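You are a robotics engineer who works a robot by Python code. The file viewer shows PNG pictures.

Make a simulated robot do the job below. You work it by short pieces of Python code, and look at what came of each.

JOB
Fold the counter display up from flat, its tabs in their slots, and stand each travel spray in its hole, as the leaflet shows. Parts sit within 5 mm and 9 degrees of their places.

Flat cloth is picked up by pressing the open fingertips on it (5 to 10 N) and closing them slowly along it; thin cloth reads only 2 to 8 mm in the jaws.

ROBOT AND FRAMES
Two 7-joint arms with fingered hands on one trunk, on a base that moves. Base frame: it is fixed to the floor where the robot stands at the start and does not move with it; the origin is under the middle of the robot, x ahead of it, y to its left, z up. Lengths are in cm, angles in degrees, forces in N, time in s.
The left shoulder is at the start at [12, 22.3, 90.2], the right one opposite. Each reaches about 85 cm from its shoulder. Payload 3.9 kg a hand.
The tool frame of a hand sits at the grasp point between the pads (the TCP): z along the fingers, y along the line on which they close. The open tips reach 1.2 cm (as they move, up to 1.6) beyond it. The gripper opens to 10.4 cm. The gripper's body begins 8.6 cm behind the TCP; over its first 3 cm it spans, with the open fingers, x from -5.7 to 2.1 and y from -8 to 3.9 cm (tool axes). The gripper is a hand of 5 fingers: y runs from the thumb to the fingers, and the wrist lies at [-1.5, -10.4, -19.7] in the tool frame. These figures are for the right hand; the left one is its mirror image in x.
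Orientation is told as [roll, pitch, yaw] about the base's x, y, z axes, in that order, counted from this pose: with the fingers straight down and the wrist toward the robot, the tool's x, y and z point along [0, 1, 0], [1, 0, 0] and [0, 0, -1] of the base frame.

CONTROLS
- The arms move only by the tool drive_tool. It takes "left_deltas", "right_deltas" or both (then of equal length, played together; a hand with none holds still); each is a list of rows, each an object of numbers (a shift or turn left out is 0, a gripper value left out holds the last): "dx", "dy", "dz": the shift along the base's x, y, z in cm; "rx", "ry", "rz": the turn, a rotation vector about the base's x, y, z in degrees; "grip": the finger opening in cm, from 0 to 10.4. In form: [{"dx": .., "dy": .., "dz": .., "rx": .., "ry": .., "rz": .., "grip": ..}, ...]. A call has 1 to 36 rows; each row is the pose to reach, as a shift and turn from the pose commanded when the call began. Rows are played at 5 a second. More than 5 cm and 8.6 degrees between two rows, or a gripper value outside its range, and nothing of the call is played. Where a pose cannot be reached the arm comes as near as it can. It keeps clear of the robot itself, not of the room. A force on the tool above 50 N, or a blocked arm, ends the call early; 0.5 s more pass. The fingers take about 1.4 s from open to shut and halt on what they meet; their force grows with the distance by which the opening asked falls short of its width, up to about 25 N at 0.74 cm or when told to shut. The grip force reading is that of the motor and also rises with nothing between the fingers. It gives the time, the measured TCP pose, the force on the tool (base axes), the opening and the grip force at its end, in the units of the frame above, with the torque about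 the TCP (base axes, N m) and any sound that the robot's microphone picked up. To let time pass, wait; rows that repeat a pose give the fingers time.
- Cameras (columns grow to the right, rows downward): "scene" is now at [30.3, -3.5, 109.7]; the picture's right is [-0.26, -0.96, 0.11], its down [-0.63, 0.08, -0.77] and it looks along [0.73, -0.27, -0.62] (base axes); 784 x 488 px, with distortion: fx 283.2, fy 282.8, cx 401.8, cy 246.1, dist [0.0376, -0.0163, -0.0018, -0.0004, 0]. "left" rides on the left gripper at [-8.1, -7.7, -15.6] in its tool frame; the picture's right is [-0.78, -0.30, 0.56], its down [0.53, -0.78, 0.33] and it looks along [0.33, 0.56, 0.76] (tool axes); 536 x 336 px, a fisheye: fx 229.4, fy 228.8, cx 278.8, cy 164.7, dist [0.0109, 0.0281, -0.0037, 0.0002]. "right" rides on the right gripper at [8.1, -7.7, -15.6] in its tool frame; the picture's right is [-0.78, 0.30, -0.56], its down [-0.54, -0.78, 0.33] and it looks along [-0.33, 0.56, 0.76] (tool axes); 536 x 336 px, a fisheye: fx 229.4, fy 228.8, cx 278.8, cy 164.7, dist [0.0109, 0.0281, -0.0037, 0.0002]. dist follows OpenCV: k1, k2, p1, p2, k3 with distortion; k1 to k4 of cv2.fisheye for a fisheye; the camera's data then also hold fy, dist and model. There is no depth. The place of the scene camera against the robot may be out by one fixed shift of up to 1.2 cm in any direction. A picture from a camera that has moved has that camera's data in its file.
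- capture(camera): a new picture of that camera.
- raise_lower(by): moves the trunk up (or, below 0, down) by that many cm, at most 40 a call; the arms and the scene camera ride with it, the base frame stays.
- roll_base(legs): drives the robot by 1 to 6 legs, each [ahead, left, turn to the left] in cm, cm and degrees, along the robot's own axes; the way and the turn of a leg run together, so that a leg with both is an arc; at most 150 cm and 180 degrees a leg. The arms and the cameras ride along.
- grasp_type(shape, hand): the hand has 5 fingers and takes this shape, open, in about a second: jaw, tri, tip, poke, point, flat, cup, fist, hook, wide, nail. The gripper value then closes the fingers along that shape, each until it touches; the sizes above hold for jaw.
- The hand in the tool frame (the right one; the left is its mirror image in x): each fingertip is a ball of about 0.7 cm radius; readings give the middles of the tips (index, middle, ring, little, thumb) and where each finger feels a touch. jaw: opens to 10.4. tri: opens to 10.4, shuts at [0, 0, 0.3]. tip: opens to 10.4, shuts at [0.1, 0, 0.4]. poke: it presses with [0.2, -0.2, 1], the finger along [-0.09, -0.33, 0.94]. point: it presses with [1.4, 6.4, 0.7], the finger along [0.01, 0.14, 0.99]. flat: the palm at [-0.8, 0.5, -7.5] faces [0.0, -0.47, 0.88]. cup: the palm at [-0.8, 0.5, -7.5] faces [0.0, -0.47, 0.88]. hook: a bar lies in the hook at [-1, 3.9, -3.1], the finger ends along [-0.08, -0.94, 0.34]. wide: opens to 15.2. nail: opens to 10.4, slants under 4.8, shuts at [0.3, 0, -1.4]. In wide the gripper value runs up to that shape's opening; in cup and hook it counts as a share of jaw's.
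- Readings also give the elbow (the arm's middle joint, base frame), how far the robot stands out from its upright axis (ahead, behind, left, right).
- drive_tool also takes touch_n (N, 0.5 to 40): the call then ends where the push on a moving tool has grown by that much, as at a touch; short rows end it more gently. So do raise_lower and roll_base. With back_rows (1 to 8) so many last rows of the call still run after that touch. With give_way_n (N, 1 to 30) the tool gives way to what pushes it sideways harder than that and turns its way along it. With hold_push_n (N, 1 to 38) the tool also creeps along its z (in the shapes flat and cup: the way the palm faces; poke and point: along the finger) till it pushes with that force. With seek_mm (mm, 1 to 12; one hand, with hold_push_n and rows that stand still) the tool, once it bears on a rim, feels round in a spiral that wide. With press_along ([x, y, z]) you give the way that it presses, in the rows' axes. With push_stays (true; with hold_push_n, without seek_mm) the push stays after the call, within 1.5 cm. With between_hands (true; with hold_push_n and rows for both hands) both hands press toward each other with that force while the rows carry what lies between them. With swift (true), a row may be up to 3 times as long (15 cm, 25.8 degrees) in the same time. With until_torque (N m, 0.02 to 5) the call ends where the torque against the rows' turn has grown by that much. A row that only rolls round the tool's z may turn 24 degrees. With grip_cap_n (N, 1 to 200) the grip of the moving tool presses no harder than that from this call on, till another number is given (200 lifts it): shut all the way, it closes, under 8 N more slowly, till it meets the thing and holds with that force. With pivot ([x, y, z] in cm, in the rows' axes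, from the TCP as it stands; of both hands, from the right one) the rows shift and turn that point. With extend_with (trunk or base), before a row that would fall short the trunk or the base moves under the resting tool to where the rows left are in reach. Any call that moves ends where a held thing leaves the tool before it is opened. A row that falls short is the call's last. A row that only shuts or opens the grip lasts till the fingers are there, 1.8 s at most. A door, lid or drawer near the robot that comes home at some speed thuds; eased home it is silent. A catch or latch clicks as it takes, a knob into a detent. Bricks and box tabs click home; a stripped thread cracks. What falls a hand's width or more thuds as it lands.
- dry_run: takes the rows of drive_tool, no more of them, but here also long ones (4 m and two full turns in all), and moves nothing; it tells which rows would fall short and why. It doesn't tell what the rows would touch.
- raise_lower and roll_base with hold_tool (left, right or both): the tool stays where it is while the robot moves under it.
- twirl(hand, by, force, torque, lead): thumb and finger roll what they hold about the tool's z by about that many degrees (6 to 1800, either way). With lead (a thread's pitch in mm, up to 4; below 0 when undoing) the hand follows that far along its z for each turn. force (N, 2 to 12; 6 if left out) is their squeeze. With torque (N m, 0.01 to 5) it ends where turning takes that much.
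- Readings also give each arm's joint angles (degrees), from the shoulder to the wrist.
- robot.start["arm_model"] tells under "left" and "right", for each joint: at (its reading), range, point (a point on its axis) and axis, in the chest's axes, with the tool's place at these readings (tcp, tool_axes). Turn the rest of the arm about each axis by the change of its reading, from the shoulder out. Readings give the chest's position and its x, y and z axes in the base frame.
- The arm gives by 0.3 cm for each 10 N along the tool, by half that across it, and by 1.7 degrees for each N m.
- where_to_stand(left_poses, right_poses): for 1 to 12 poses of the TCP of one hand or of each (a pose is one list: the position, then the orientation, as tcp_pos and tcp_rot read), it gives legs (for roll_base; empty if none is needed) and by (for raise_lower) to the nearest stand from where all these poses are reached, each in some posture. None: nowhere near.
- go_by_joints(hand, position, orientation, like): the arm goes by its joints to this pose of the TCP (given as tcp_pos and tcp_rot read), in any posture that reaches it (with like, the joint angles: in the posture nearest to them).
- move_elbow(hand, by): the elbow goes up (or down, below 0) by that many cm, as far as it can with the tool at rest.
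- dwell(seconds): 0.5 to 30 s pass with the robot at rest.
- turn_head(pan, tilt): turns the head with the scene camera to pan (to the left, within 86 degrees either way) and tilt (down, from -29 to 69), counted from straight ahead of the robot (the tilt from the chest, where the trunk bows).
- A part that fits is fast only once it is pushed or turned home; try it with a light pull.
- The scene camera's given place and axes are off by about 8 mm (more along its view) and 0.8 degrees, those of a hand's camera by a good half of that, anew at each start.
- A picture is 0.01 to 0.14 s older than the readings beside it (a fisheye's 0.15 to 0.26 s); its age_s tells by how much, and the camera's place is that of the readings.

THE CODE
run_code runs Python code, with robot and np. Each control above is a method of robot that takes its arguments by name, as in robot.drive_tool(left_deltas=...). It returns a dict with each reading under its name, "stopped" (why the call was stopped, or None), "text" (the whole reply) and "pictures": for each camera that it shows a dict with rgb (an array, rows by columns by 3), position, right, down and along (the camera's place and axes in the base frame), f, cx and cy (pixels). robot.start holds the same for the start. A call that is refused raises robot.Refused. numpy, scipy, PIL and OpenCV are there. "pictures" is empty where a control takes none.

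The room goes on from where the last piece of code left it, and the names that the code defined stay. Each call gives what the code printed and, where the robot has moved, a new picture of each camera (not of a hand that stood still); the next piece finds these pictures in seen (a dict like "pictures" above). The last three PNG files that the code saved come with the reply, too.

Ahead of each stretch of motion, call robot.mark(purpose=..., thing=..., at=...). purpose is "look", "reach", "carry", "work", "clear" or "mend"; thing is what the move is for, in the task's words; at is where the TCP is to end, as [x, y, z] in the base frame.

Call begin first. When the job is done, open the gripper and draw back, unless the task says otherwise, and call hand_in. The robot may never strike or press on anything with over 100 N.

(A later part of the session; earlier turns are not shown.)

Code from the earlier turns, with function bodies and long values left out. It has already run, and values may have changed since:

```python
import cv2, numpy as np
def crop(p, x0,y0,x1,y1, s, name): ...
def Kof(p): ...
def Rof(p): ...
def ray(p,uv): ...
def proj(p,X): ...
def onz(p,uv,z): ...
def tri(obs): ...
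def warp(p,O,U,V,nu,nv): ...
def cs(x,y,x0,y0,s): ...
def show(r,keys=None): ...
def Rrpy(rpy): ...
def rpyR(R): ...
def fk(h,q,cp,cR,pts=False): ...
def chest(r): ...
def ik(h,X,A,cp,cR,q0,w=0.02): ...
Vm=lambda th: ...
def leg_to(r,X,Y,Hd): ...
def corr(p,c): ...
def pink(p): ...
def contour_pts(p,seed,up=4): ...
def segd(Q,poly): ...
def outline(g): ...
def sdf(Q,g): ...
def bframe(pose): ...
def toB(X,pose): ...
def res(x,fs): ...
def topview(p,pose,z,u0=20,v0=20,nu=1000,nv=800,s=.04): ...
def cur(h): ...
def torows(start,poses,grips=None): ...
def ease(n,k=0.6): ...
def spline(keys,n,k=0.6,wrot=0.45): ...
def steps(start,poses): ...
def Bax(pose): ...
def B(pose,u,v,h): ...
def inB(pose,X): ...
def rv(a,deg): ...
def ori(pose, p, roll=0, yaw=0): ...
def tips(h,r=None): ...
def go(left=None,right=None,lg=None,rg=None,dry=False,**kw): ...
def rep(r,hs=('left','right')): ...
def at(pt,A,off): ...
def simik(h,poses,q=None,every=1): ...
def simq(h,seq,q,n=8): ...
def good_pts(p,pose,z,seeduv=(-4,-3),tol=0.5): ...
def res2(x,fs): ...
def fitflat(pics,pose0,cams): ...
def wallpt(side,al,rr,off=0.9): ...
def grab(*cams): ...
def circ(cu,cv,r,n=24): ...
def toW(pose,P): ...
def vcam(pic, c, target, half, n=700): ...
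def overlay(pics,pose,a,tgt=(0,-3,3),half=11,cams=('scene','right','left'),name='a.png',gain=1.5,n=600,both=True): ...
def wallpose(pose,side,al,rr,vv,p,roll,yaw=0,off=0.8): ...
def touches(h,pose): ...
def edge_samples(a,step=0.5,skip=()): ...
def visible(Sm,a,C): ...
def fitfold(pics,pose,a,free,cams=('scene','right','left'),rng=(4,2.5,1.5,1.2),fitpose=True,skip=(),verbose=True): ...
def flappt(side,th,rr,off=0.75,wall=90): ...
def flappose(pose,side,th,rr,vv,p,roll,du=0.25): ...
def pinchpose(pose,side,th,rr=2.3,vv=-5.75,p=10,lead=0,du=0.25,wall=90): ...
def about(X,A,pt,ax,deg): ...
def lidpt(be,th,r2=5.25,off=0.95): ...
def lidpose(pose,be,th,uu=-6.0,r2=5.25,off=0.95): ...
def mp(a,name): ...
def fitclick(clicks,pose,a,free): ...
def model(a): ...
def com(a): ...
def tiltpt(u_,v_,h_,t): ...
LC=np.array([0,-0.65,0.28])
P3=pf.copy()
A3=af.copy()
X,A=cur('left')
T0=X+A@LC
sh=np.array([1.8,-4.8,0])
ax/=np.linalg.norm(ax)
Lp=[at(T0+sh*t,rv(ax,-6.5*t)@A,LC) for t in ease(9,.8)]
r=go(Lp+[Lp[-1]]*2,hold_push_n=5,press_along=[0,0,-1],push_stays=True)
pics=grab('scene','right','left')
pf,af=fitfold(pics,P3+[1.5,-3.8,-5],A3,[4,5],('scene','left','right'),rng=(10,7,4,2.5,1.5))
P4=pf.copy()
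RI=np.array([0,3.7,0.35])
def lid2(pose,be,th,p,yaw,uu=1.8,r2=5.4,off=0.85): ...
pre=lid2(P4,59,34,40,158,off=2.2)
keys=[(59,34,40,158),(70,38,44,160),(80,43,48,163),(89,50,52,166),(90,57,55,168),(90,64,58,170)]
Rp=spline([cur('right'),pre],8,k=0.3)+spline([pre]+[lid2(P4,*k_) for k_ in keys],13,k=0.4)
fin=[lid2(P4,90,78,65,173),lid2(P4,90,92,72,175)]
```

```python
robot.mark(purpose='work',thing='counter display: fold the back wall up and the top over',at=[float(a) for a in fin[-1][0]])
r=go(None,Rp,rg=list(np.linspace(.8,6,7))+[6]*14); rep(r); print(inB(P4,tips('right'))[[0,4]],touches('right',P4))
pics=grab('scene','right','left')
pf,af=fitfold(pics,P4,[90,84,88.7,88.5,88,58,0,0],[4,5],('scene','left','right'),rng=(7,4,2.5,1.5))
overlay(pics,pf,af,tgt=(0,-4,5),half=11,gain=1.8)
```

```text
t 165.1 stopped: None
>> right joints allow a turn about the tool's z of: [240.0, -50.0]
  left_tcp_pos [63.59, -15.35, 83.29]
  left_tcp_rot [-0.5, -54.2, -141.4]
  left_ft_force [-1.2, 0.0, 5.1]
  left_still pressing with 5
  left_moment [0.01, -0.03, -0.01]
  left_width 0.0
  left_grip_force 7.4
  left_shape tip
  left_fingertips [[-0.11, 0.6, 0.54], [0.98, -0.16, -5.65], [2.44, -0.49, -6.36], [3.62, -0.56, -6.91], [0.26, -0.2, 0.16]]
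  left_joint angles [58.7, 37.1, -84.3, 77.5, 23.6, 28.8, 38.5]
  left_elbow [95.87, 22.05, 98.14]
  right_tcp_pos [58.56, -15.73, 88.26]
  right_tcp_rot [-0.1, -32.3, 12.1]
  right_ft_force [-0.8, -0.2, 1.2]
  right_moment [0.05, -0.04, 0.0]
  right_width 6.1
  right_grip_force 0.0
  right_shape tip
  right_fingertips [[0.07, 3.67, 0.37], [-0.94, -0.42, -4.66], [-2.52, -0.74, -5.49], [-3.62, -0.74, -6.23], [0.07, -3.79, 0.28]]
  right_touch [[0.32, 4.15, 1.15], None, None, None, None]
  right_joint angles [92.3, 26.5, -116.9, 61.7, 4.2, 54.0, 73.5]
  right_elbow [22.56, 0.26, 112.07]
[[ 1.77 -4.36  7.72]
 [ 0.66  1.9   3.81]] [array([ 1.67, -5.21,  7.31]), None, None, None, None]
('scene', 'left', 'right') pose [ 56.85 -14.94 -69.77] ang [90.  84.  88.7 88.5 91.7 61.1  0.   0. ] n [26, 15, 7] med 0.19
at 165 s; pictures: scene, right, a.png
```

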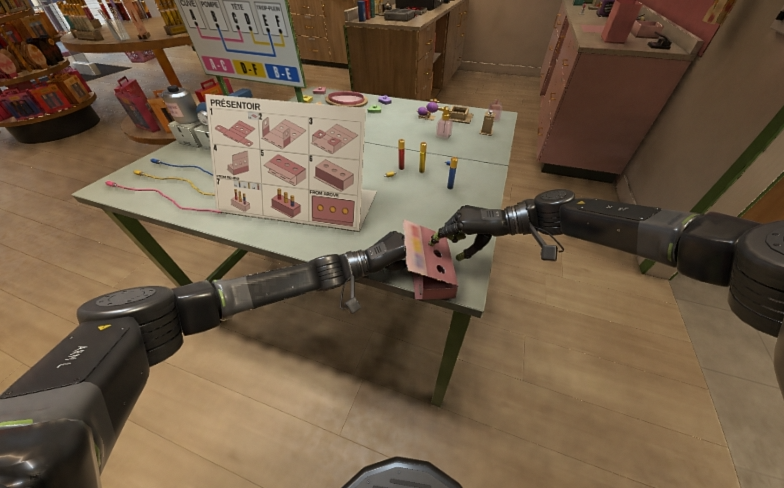

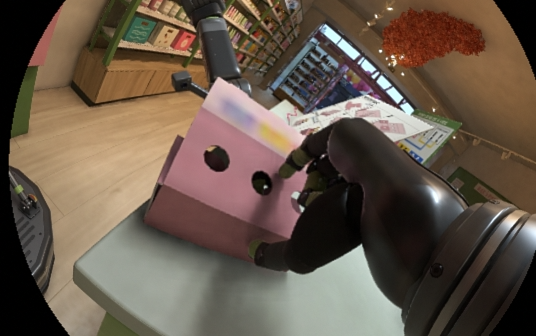

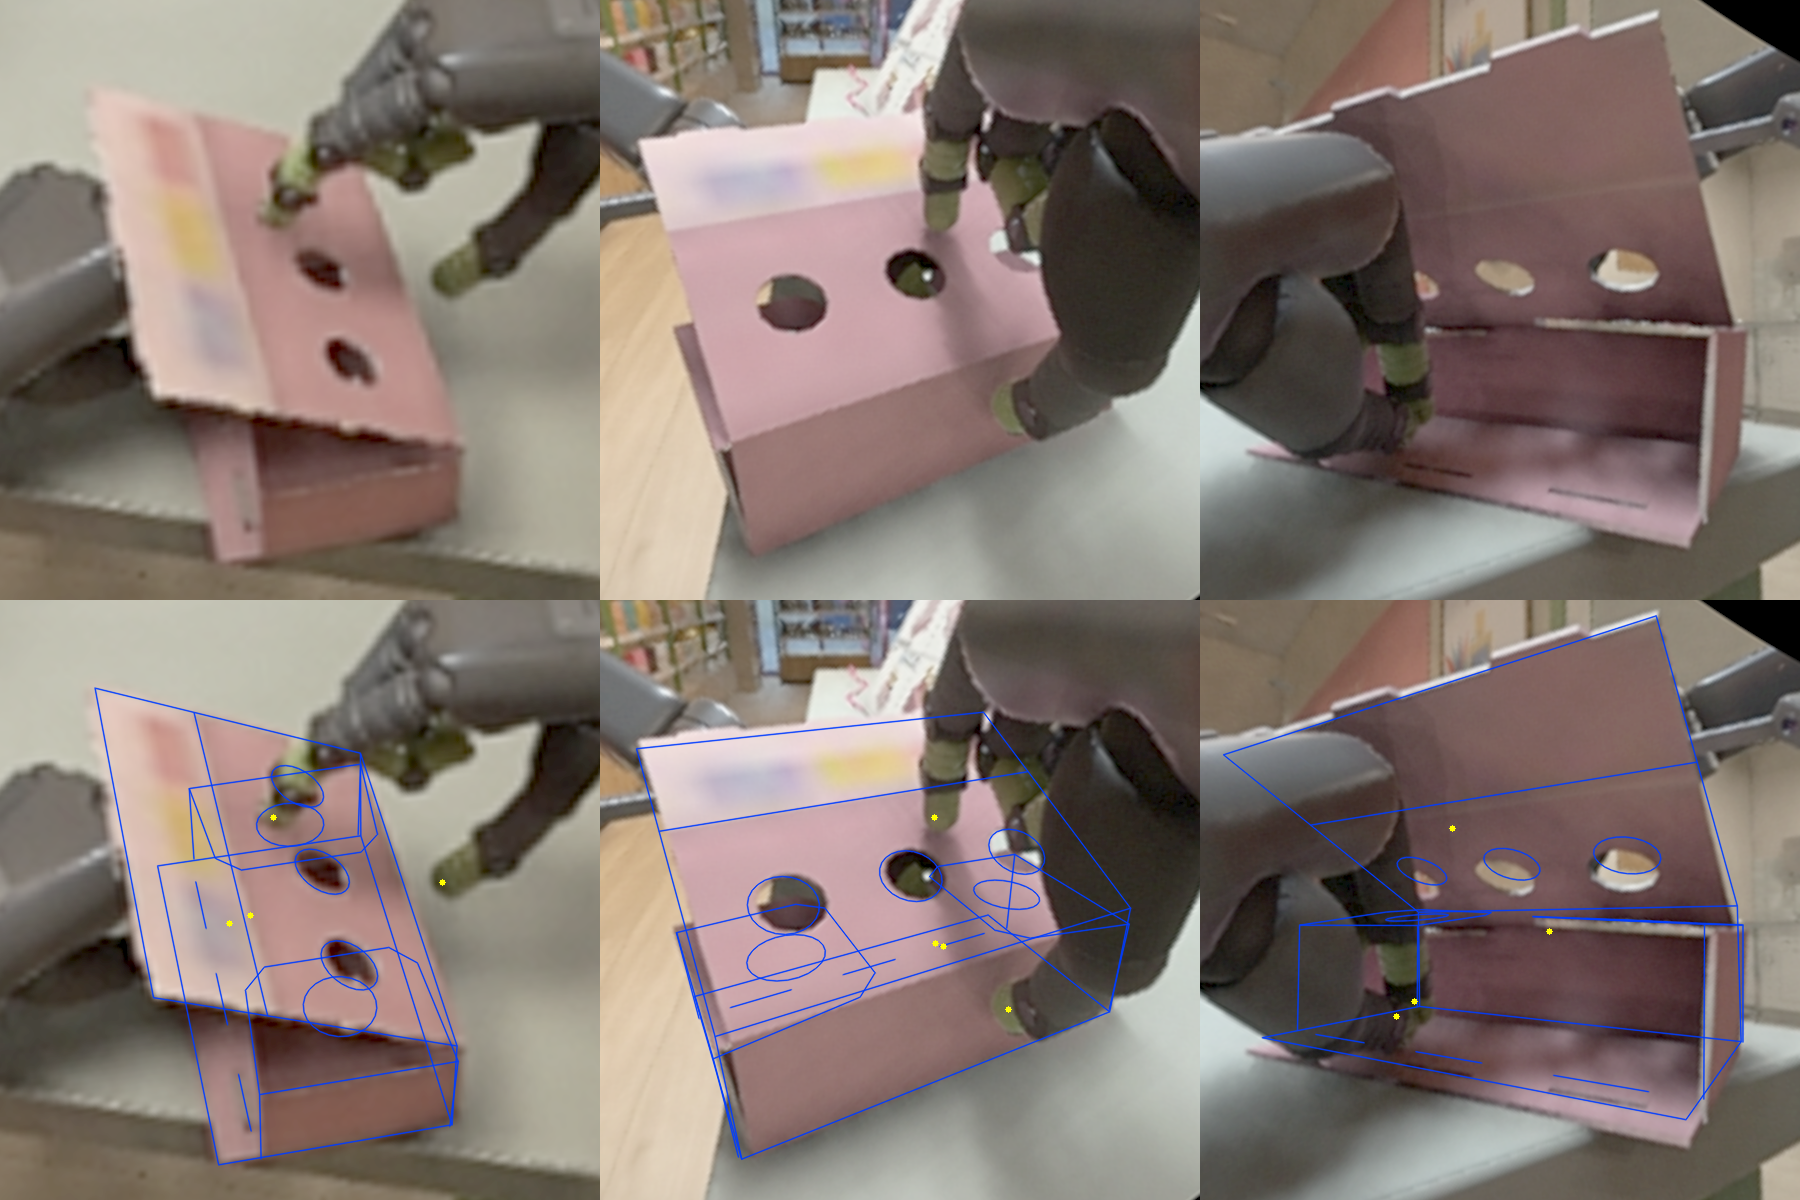

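```python
P4=np.array([56.9,-14.95,-69.3]); o,U,V,Z=Bax(P4)
X,A=cur('left'); bk=-A[:,2].copy(); bk[2]=0; bk/=np.linalg.norm(bk)
Lp=[(X+bk*a_+Z*b_,A) for a_,b_ in[(0,0.1),(0,0.5),(0,0.95),(0.3,1.1),(1.5,1.1),(3.5,1.1),(5.8,1.1),(7.6,1.2),(8.5,1.5)]]
Rp=[lid2(P4,90,t,p_,171) for t,p_ in[(66.5,59),(68,60)]]; Rp+=[Rp[-1]]*7
r=go(Lp,Rp); rep(r); print(inB(P4,tips('right'))[[0,4]],touches('right',P4))
pics=grab('scene','right','left')
pf,af=fitfold(pics,P4,[90,84,88.7,88.5,90,66,0,0],[4,5],('scene','left','right'),rng=(6,4,2.5,1.5))
overlay(pics,pf,af,tgt=(0,-4,5),half=11,gain=1.8)
```

```text
t 170.4 stopped: None
>> left joints allow a turn about the tool's z of: [250.0, -110.0]
>> right joints allow a turn about the tool's z of: [240.0, -50.0]
  left_tcp_pos [70.27, -10.14, 84.57]
  left_tcp_rot [-0.5, -54.1, -141.3]
  left_ft_force [-0.7, -1.1, -0.8]
  left_moment [-0.01, -0.01, 0.03]
  left_width 0.0
  left_grip_force 8.5
  left_shape tip
  left_fingertips [[-0.2, 0.26, 0.41], [0.86, -0.34, -5.26], [2.47, -0.59, -5.97], [3.56, -0.79, -6.49], [0.36, -0.69, 0.4]]
  left_joint angles [56.8, 50.9, -84.0, 87.8, 22.9, 32.2, 39.6]
  left_elbow [100.75, 27.26, 100.43]
  right_tcp_pos [58.31, -15.58, 88.13]
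  right_tcp_rot [0.0, -29.7, 12.1]
  right_ft_force [-0.2, 0.4, 0.5]
  right_moment [0.04, -0.05, -0.03]
  right_width 6.07
  right_grip_force 0.1
  right_shape tip
  right_fingertips [[0.07, 3.67, 0.37], [-0.94, -0.42, -4.66], [-2.52, -0.74, -5.49], [-3.62, -0.74, -6.23], [0.07, -3.79, 0.28]]
  right_touch [[0.3, 4.13, 1.24], None, None, None, None]
  right_joint angles [94.4, 26.1, -120.1, 63.0, 4.7, 52.4, 74.0]
  right_elbow [22.57, 0.47, 112.86]
[[ 1.52 -4.44  7.43]
 [ 0.55  2.01  3.82]] [array([ 1.42, -5.3 ,  6.91]), None, None, None, None]
('scene', 'left', 'right') pose [ 57.24 -15.2  -68.12] ang [90.  84.  88.7 88.5 92.5 68.3  0.   0. ] n [28, 27, 38] med 0.35
at 171 s; pictures: scene, left, a.png
```

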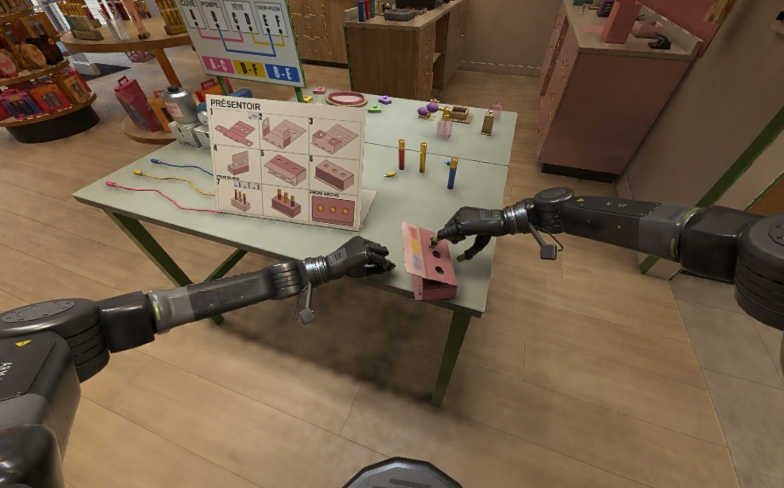

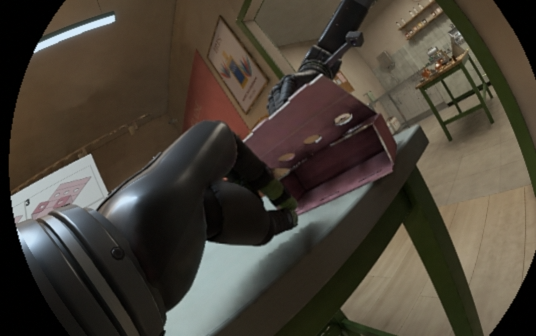

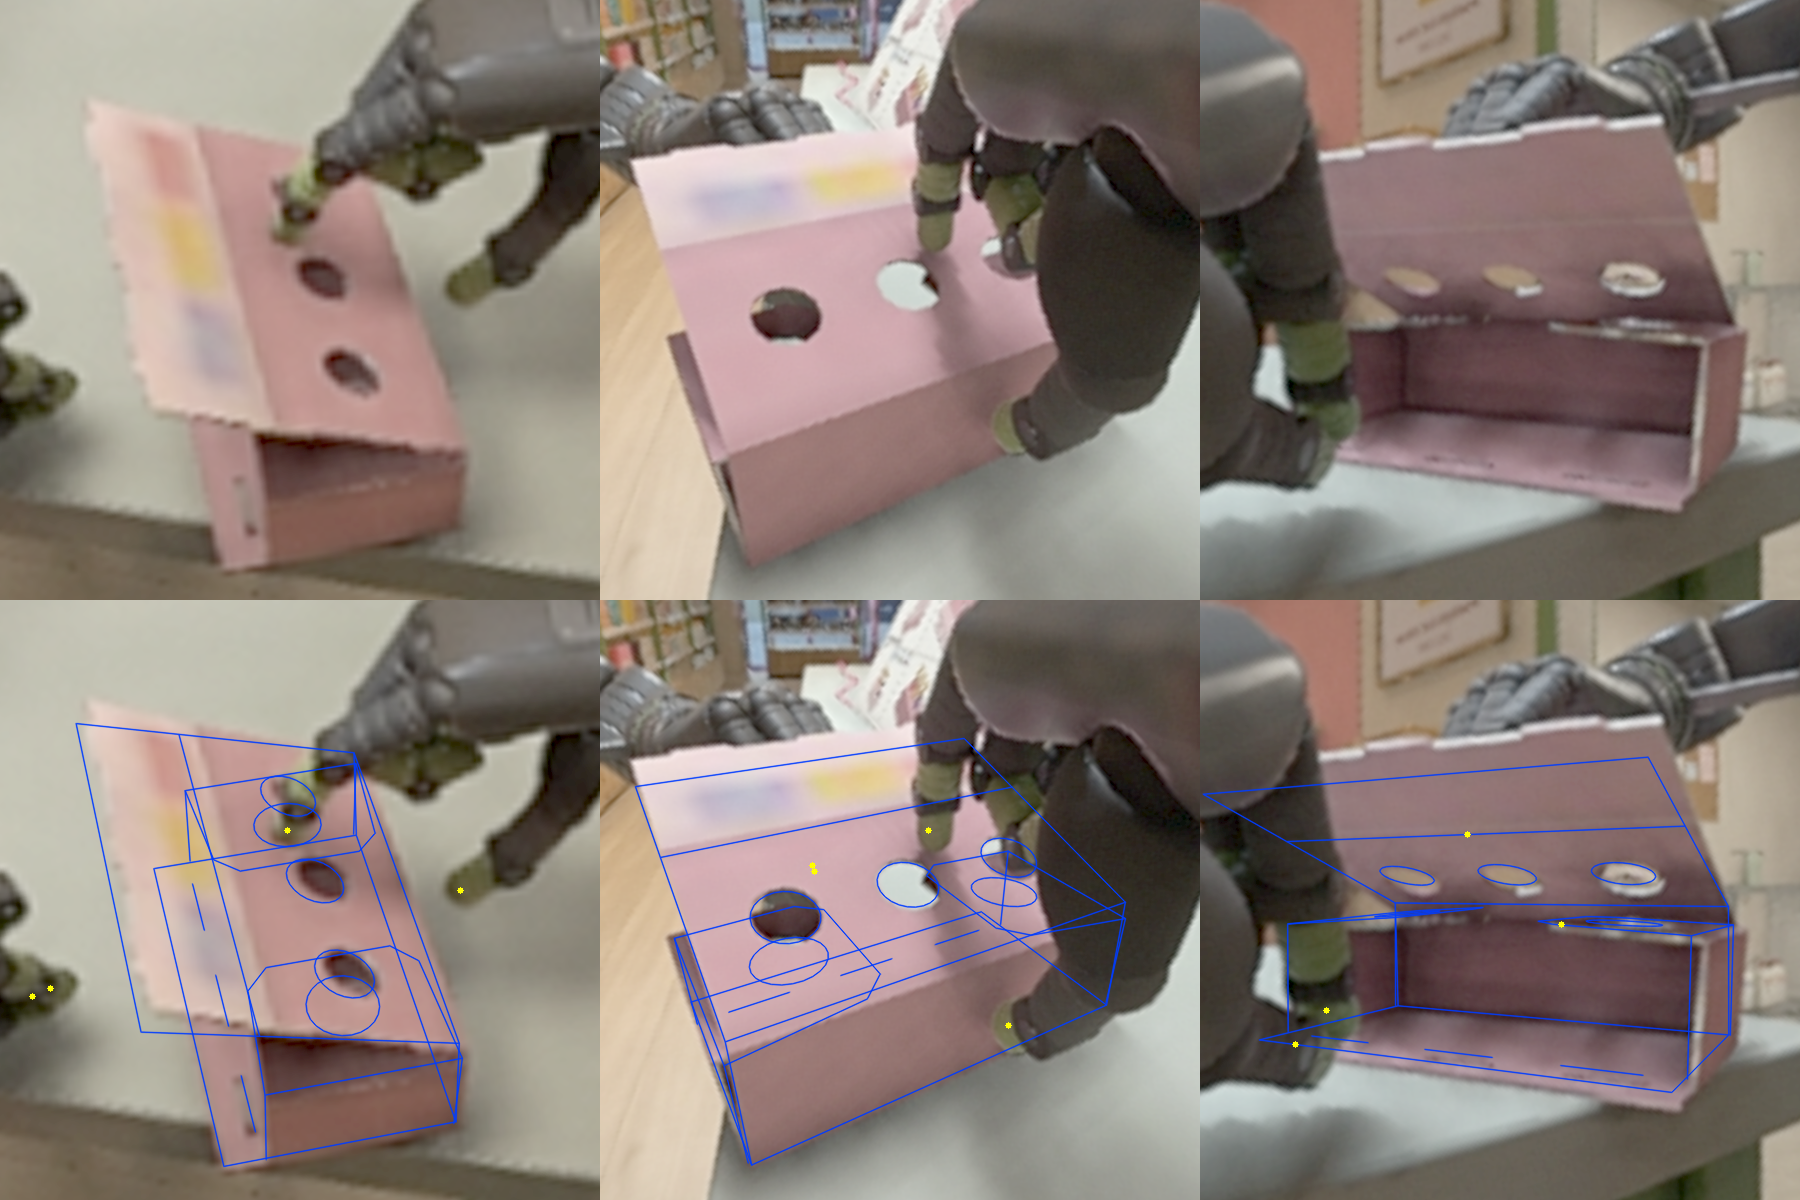

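```python
P4=np.array([56.95,-15.0,-69.0]); o,U,V,Z=Bax(P4)
X,A=cur('right')
def rI(g): return np.array([0.07,g/2+0.67,0.37])
stp=[(-4.62,7.0,62,6.0),(-4.8,6.5,65,5.8),(-4.93,6.0,68,5.5),(-5.02,5.6,70.5,5.2),(-5.05,5.35,72,4.9)]
Rp=[at(B(P4,1.6,v_,h_),ori(P4,p_,0,171+i),rI(g)) for i,(v_,h_,p_,g) in enumerate(stp)]
rg=[s_[3] for s_ in stp]
LT=np.array([0.2,-0.65,0.35]); ALF=ori(P4,34,0,9)
Lh=at(B(P4,-0.8,-10.4,6.5),ALF,LT)
Lp=spline([cur('left'),at(B(P4,-0.3,-14.6,5.2),ori(P4,35,0,13),LT),at(B(P4,-0.6,-13.4,7.4),ALF,LT),Lh],12,k=0.7)
Rp+=[Rp[-1]]*7; rg+=[rg[-1]]*7
d=go(Lp,Rp,dry=True); assert 'every row' in d['text']
robot.mark(purpose='work',thing='counter display: fold the top down',at=[float(a) for a in Rp[-1][0]])
r=go(Lp,Rp,rg=rg); rep(r); print(inB(P4,tips('right'))[[0,4]],touches('right',P4)); print(inB(P4,tips('left'))[[0,4]])
pics=grab('scene','right','left')
pf,af=fitfold(pics,P4,[90,88,88.7,88.5,90,90,0,0],[4,5],('scene','left','right'),rng=(5,3,2,1.5))
overlay(pics,pf,af,tgt=(0,-5,3),half=10.5,gain=1.8)
```

```text
every row is in reach
left fingertips at the last pose, as now bent (base frame): [[65.6, -10.4, 89.5], [70.4, -8.9, 91.8], [71.9, -9.9, 92.0], [72.9, -10.5, 92.3], [66.3, -10.5, 88.8]]
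right fingertips at the last pose, as now bent (base frame): [[63.0, -14.7, 87.6], [57.9, -17.0, 91.2], [57.9, -18.7, 91.9], [57.9, -19.9, 92.5], [56.1, -16.6, 85.4]]
t 173.7 stopped: None
>> left joints allow a turn about the tool's z of: [250.0, -200.0]
>> right joints allow a turn about the tool's z of: [220.0, -40.0]
  left_tcp_pos [66.23, -10.37, 89.4]
  left_tcp_rot [0.1, -56.2, -149.9]
  left_ft_force [0.1, 0.5, -0.2]
  left_moment [0.01, -0.01, 0.01]
  left_width 0.0
  left_grip_force 7.4
  left_shape tip
  left_fingertips [[-0.22, 0.42, 0.38], [0.96, -0.24, -5.89], [2.49, -0.46, -6.5], [3.73, -0.47, -7.09], [0.28, -0.39, 0.31]]
  left_joint angles [64.8, 47.9, -87.4, 88.5, 17.9, 34.6, 48.4]
  left_elbow [100.27, 24.33, 102.32]
  right_tcp_pos [59.55, -15.66, 87.02]
  right_tcp_rot [0.1, -18.2, 15.6]
  right_ft_force [-0.2, 0.8, 0.5]
  right_moment [0.02, -0.04, 0.03]
  right_width 4.71
  right_grip_force 0.1
  right_shape tip
  right_fingertips [[-0.05, 3.15, 0.46], [-0.94, -0.42, -4.66], [-2.52, -0.74, -5.49], [-3.54, -0.79, -6.18], [0.02, -3.16, 0.21]]
  right_touch [[0.2, 3.48, 1.38], None, None, None, None]
  right_joint angles [99.0, 18.8, -126.5, 59.5, -0.9, 52.9, 80.7]
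  right_elbow [26.72, -0.09, 115.37]
[[ 1.89 -5.31  5.37]
 [ 1.25  0.73  3.64]] [array([ 1.7 , -5.93,  4.6 ]), None, None, None, None]
[[ -1.13  -9.75   7.34]
 [ -0.71 -10.33   6.71]]
('scene', 'left', 'right') pose [ 57.72 -14.76 -67.84] ang [90.  88.  88.7 88.5 89.9 92.4  0.   0. ] n [26, 20, 26] med 0.24
at 174 s; pictures: scene, right, left, a.png
```

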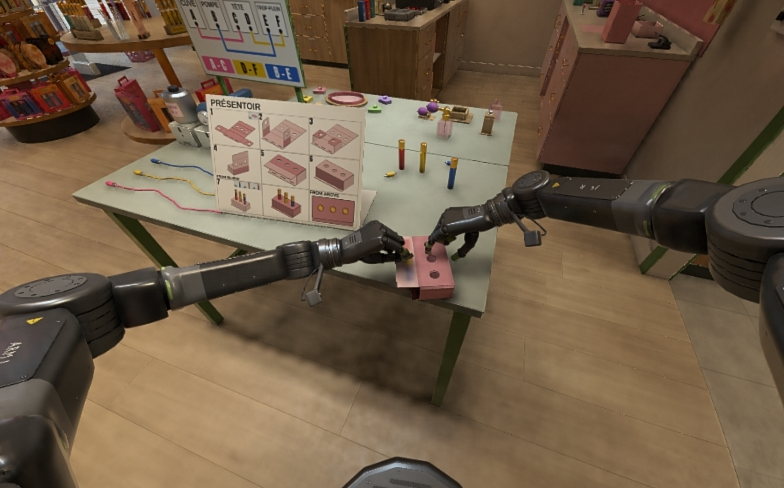

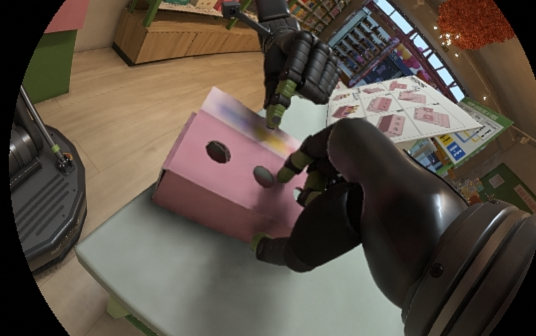

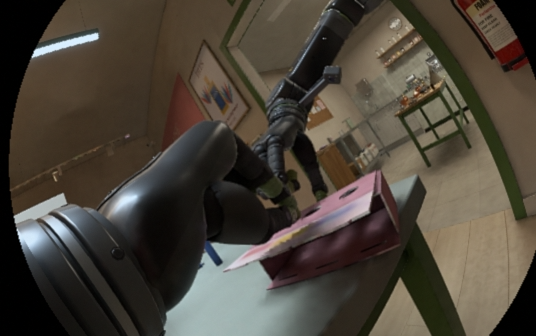

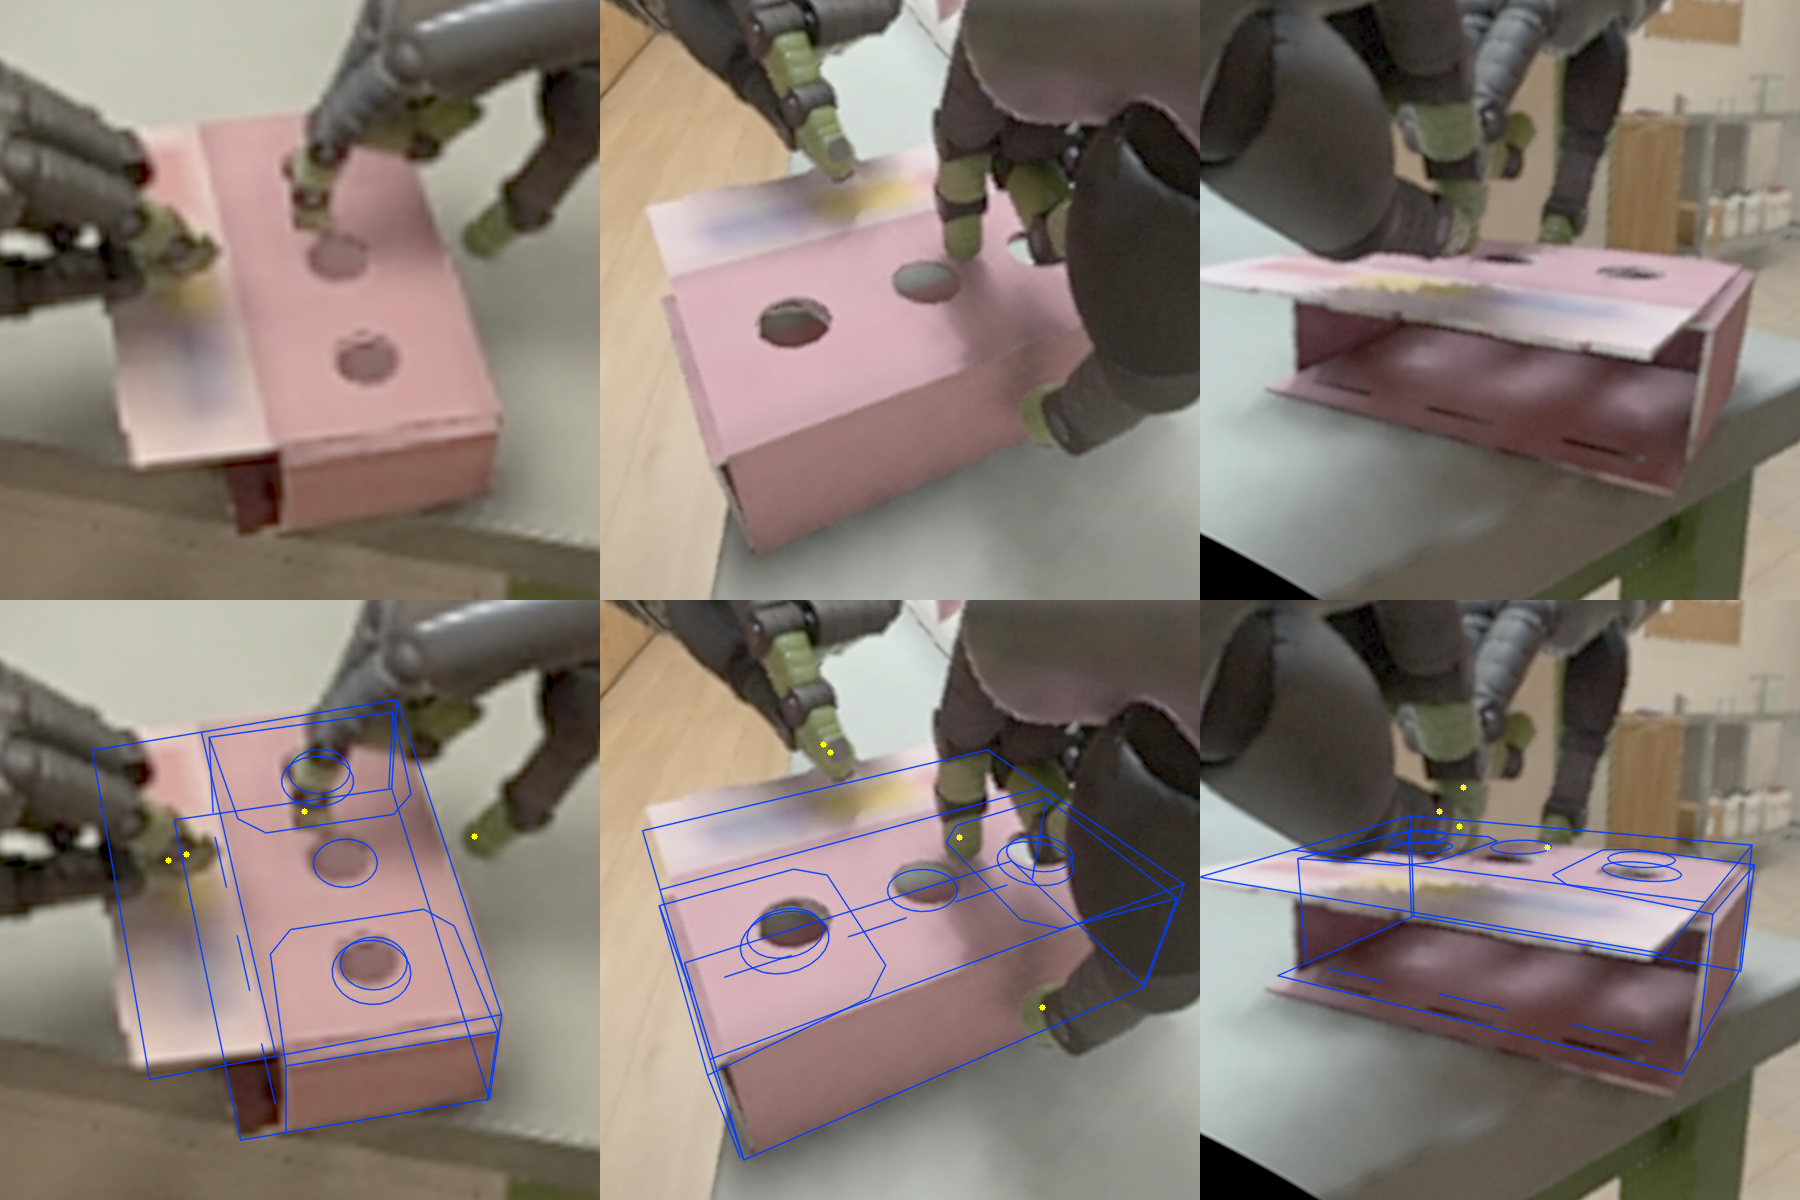

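```python
P5=np.array([57.7,-14.75,-68.2]); o,U,V,Z=Bax(P5)
def frontpose(pose,ps,rr=2.9,uu=-0.3,p=34,yaw=8):
    a=np.radians(ps); off=np.interp(ps,[0,45,70,90],[.9,.85,1.15,1.45])
    return at(B(pose,uu,-7.25-rr*np.cos(a)-off*np.sin(a),4.4-rr*np.sin(a)+off*np.cos(a)),ori(pose,p,0,yaw),LT)
Lp=[frontpose(P5,s_,rr=np.interp(s_,[0,66],[3.1,2.8])) for s_ in np.r_[-14,-4,np.linspace(5,66,9)]]
X,A=cur('right'); Rp=[(X+A[:,1]*0.33*t,A) for t in(.5,1)]; Rp+=[Rp[-1]]*(len(Lp)-2)
robot.mark(purpose='work',thing='counter display: fold the front wall down',at=[float(a) for a in frontpose(P5,90)[0]])
r=go(Lp,Rp,rg=[4.5,4.2]+[4.2]*(len(Lp)-2)); rep(r); print(inB(P5,tips('right'))[[0,4]],touches('right',P5)); print(inB(P5,tips('left'))[[0,4]],touches('left',P5))
pics=grab('scene','right','left')
overlay(pics,P5,[90,88,88.7,88.5,90,91,62,0],tgt=(0,-5,3),half=10.5,gain=1.8)
```

```text
t 176.4 stopped: None
>> left joints allow a turn about the tool's z of: [250.0, -170.0]
>> right joints allow a turn about the tool's z of: [220.0, -40.0]
  left_tcp_pos [66.33, -10.81, 85.58]
  left_tcp_rot [0.0, -56.5, -150.4]
  left_ft_force [3.3, 3.1, 6.3]
  left_moment [-0.04, 0.09, 0.0]
  left_width 0.0
  left_grip_force 8.6
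  left_shape tip
  left_fingertips [[-0.26, 0.5, 0.44], [0.96, -0.24, -5.89], [2.49, -0.46, -6.5], [3.73, -0.47, -7.09], [0.32, -0.36, 0.22]]
  left_joint angles [61.2, 44.2, -87.3, 81.1, 17.2, 39.6, 46.3]
  left_elbow [98.46, 23.72, 100.43]
  right_tcp_pos [59.77, -15.56, 87.04]
  right_tcp_rot [0.1, -18.1, 15.7]
  right_ft_force [-2.0, 0.0, -0.9]
  right_moment [-0.04, 0.02, 0.0]
  right_width 4.41
  right_grip_force 0.1
  right_shape tip
  right_fingertips [[0.0, 2.82, 0.41], [-0.78, -0.46, -4.68], [-2.47, -0.67, -5.53], [-3.54, -0.79, -6.18], [-0.03, -3.02, 0.26]]
  right_touch [None, None, None, None, [0.03, -2.42, 0.57]]
  right_joint angles [99.0, 18.5, -126.5, 59.5, -1.0, 52.7, 81.0]
  right_elbow [26.65, -0.31, 115.67]
[[ 1.82 -4.41  5.33]
 [ 1.25  1.16  3.66]] [None, None, None, None, array([1.26, 0.49, 3.55])]
[[-0.62 -8.8   3.56]
 [-0.14 -9.53  2.97]] []
at 177 s; pictures: scene, left, a.png
```

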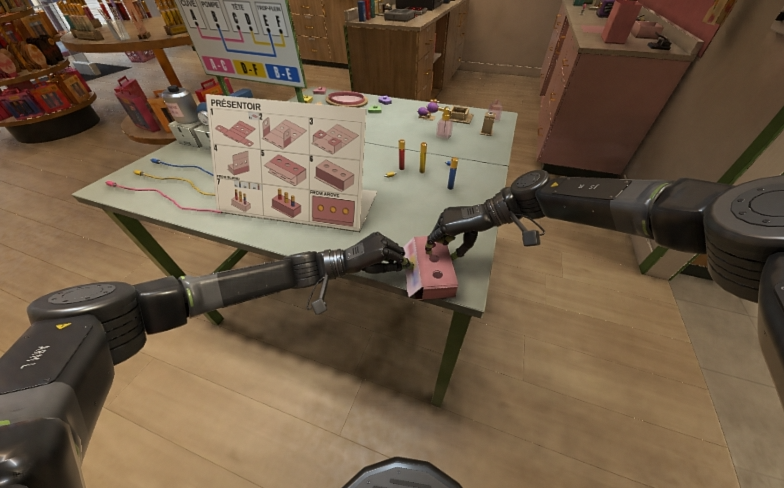

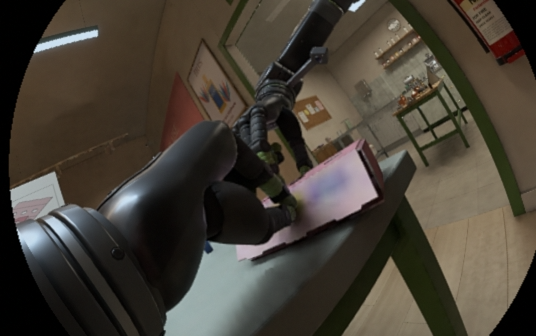

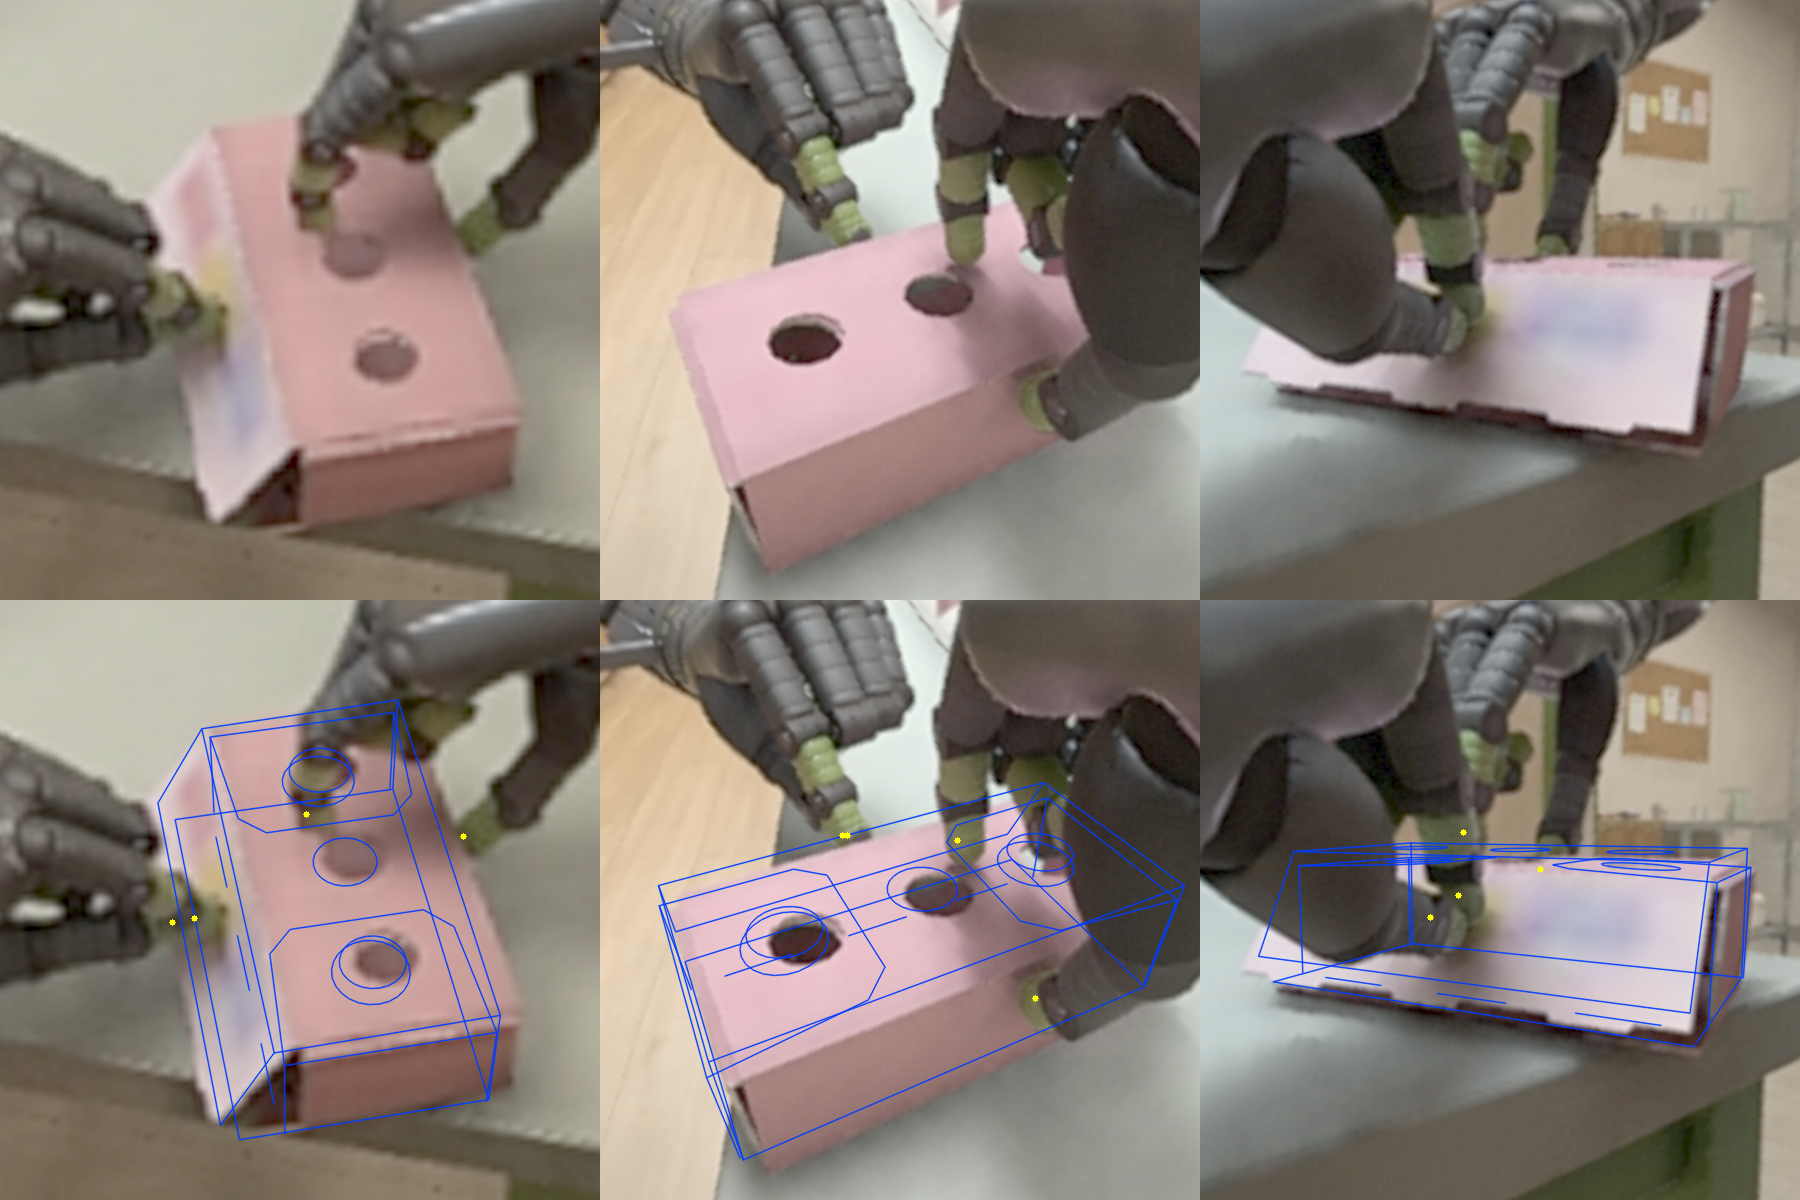

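```python
P6=P5.copy(); P6[:2]+=0.55*V[:2]
cl=[('scene','top:2',(297,447)),('scene','top:3',(518,408)),('scene','top:1',(212,130)),('scene','base:3',(512,488)),('scene','front:2',(215,517)),('scene','th0',(387,355)),('scene','th1',(353,254)),
('right','th0',(204,339)),('right','th1',(339,294)),('right','top:3',(138,487)),('right','base:3',(172,570)),('right','top:2',(81,297)),('left','top:2',(512,277)),('left','front:2',(492,430)),('left','base:2',(500,452)),('left','base:1',(76,390)),('left','front:1',(42,369))]
pf,af=fitclick(cl,P6,[90,88,88.7,88.5,90,91,55,0],[4,5,6])
overlay(pics,pf,af,tgt=(-7,-5,2.5),half=5.5,gain=1.5,name='a.png')
overlay(pics,pf,af,tgt=(7,-5,2.5),half=5.5,gain=1.5,name='b.png',cams=('scene','left'))
```

```text
[ 57.7  -15.37 -64.82] [90.   88.   88.7  88.5  89.44 95.13 51.51  0.  ] [-0.3  0.9 -0.1 -1.7 -2.2  0.6 -1.4 -1.1  2.1  1.7 -0.1 -0.1 -0.4  0.3 -1.5  1.3 -1.  -0.4  3.4 -2.  -0.8 -0.2 -5.3  0.4 -1.3  0.8 -2.5 -3.3 -3.6
 -2.9 -3.8 -0.8  0.2 -1.8]
at 177 s; pictures: a.png, b.png
```

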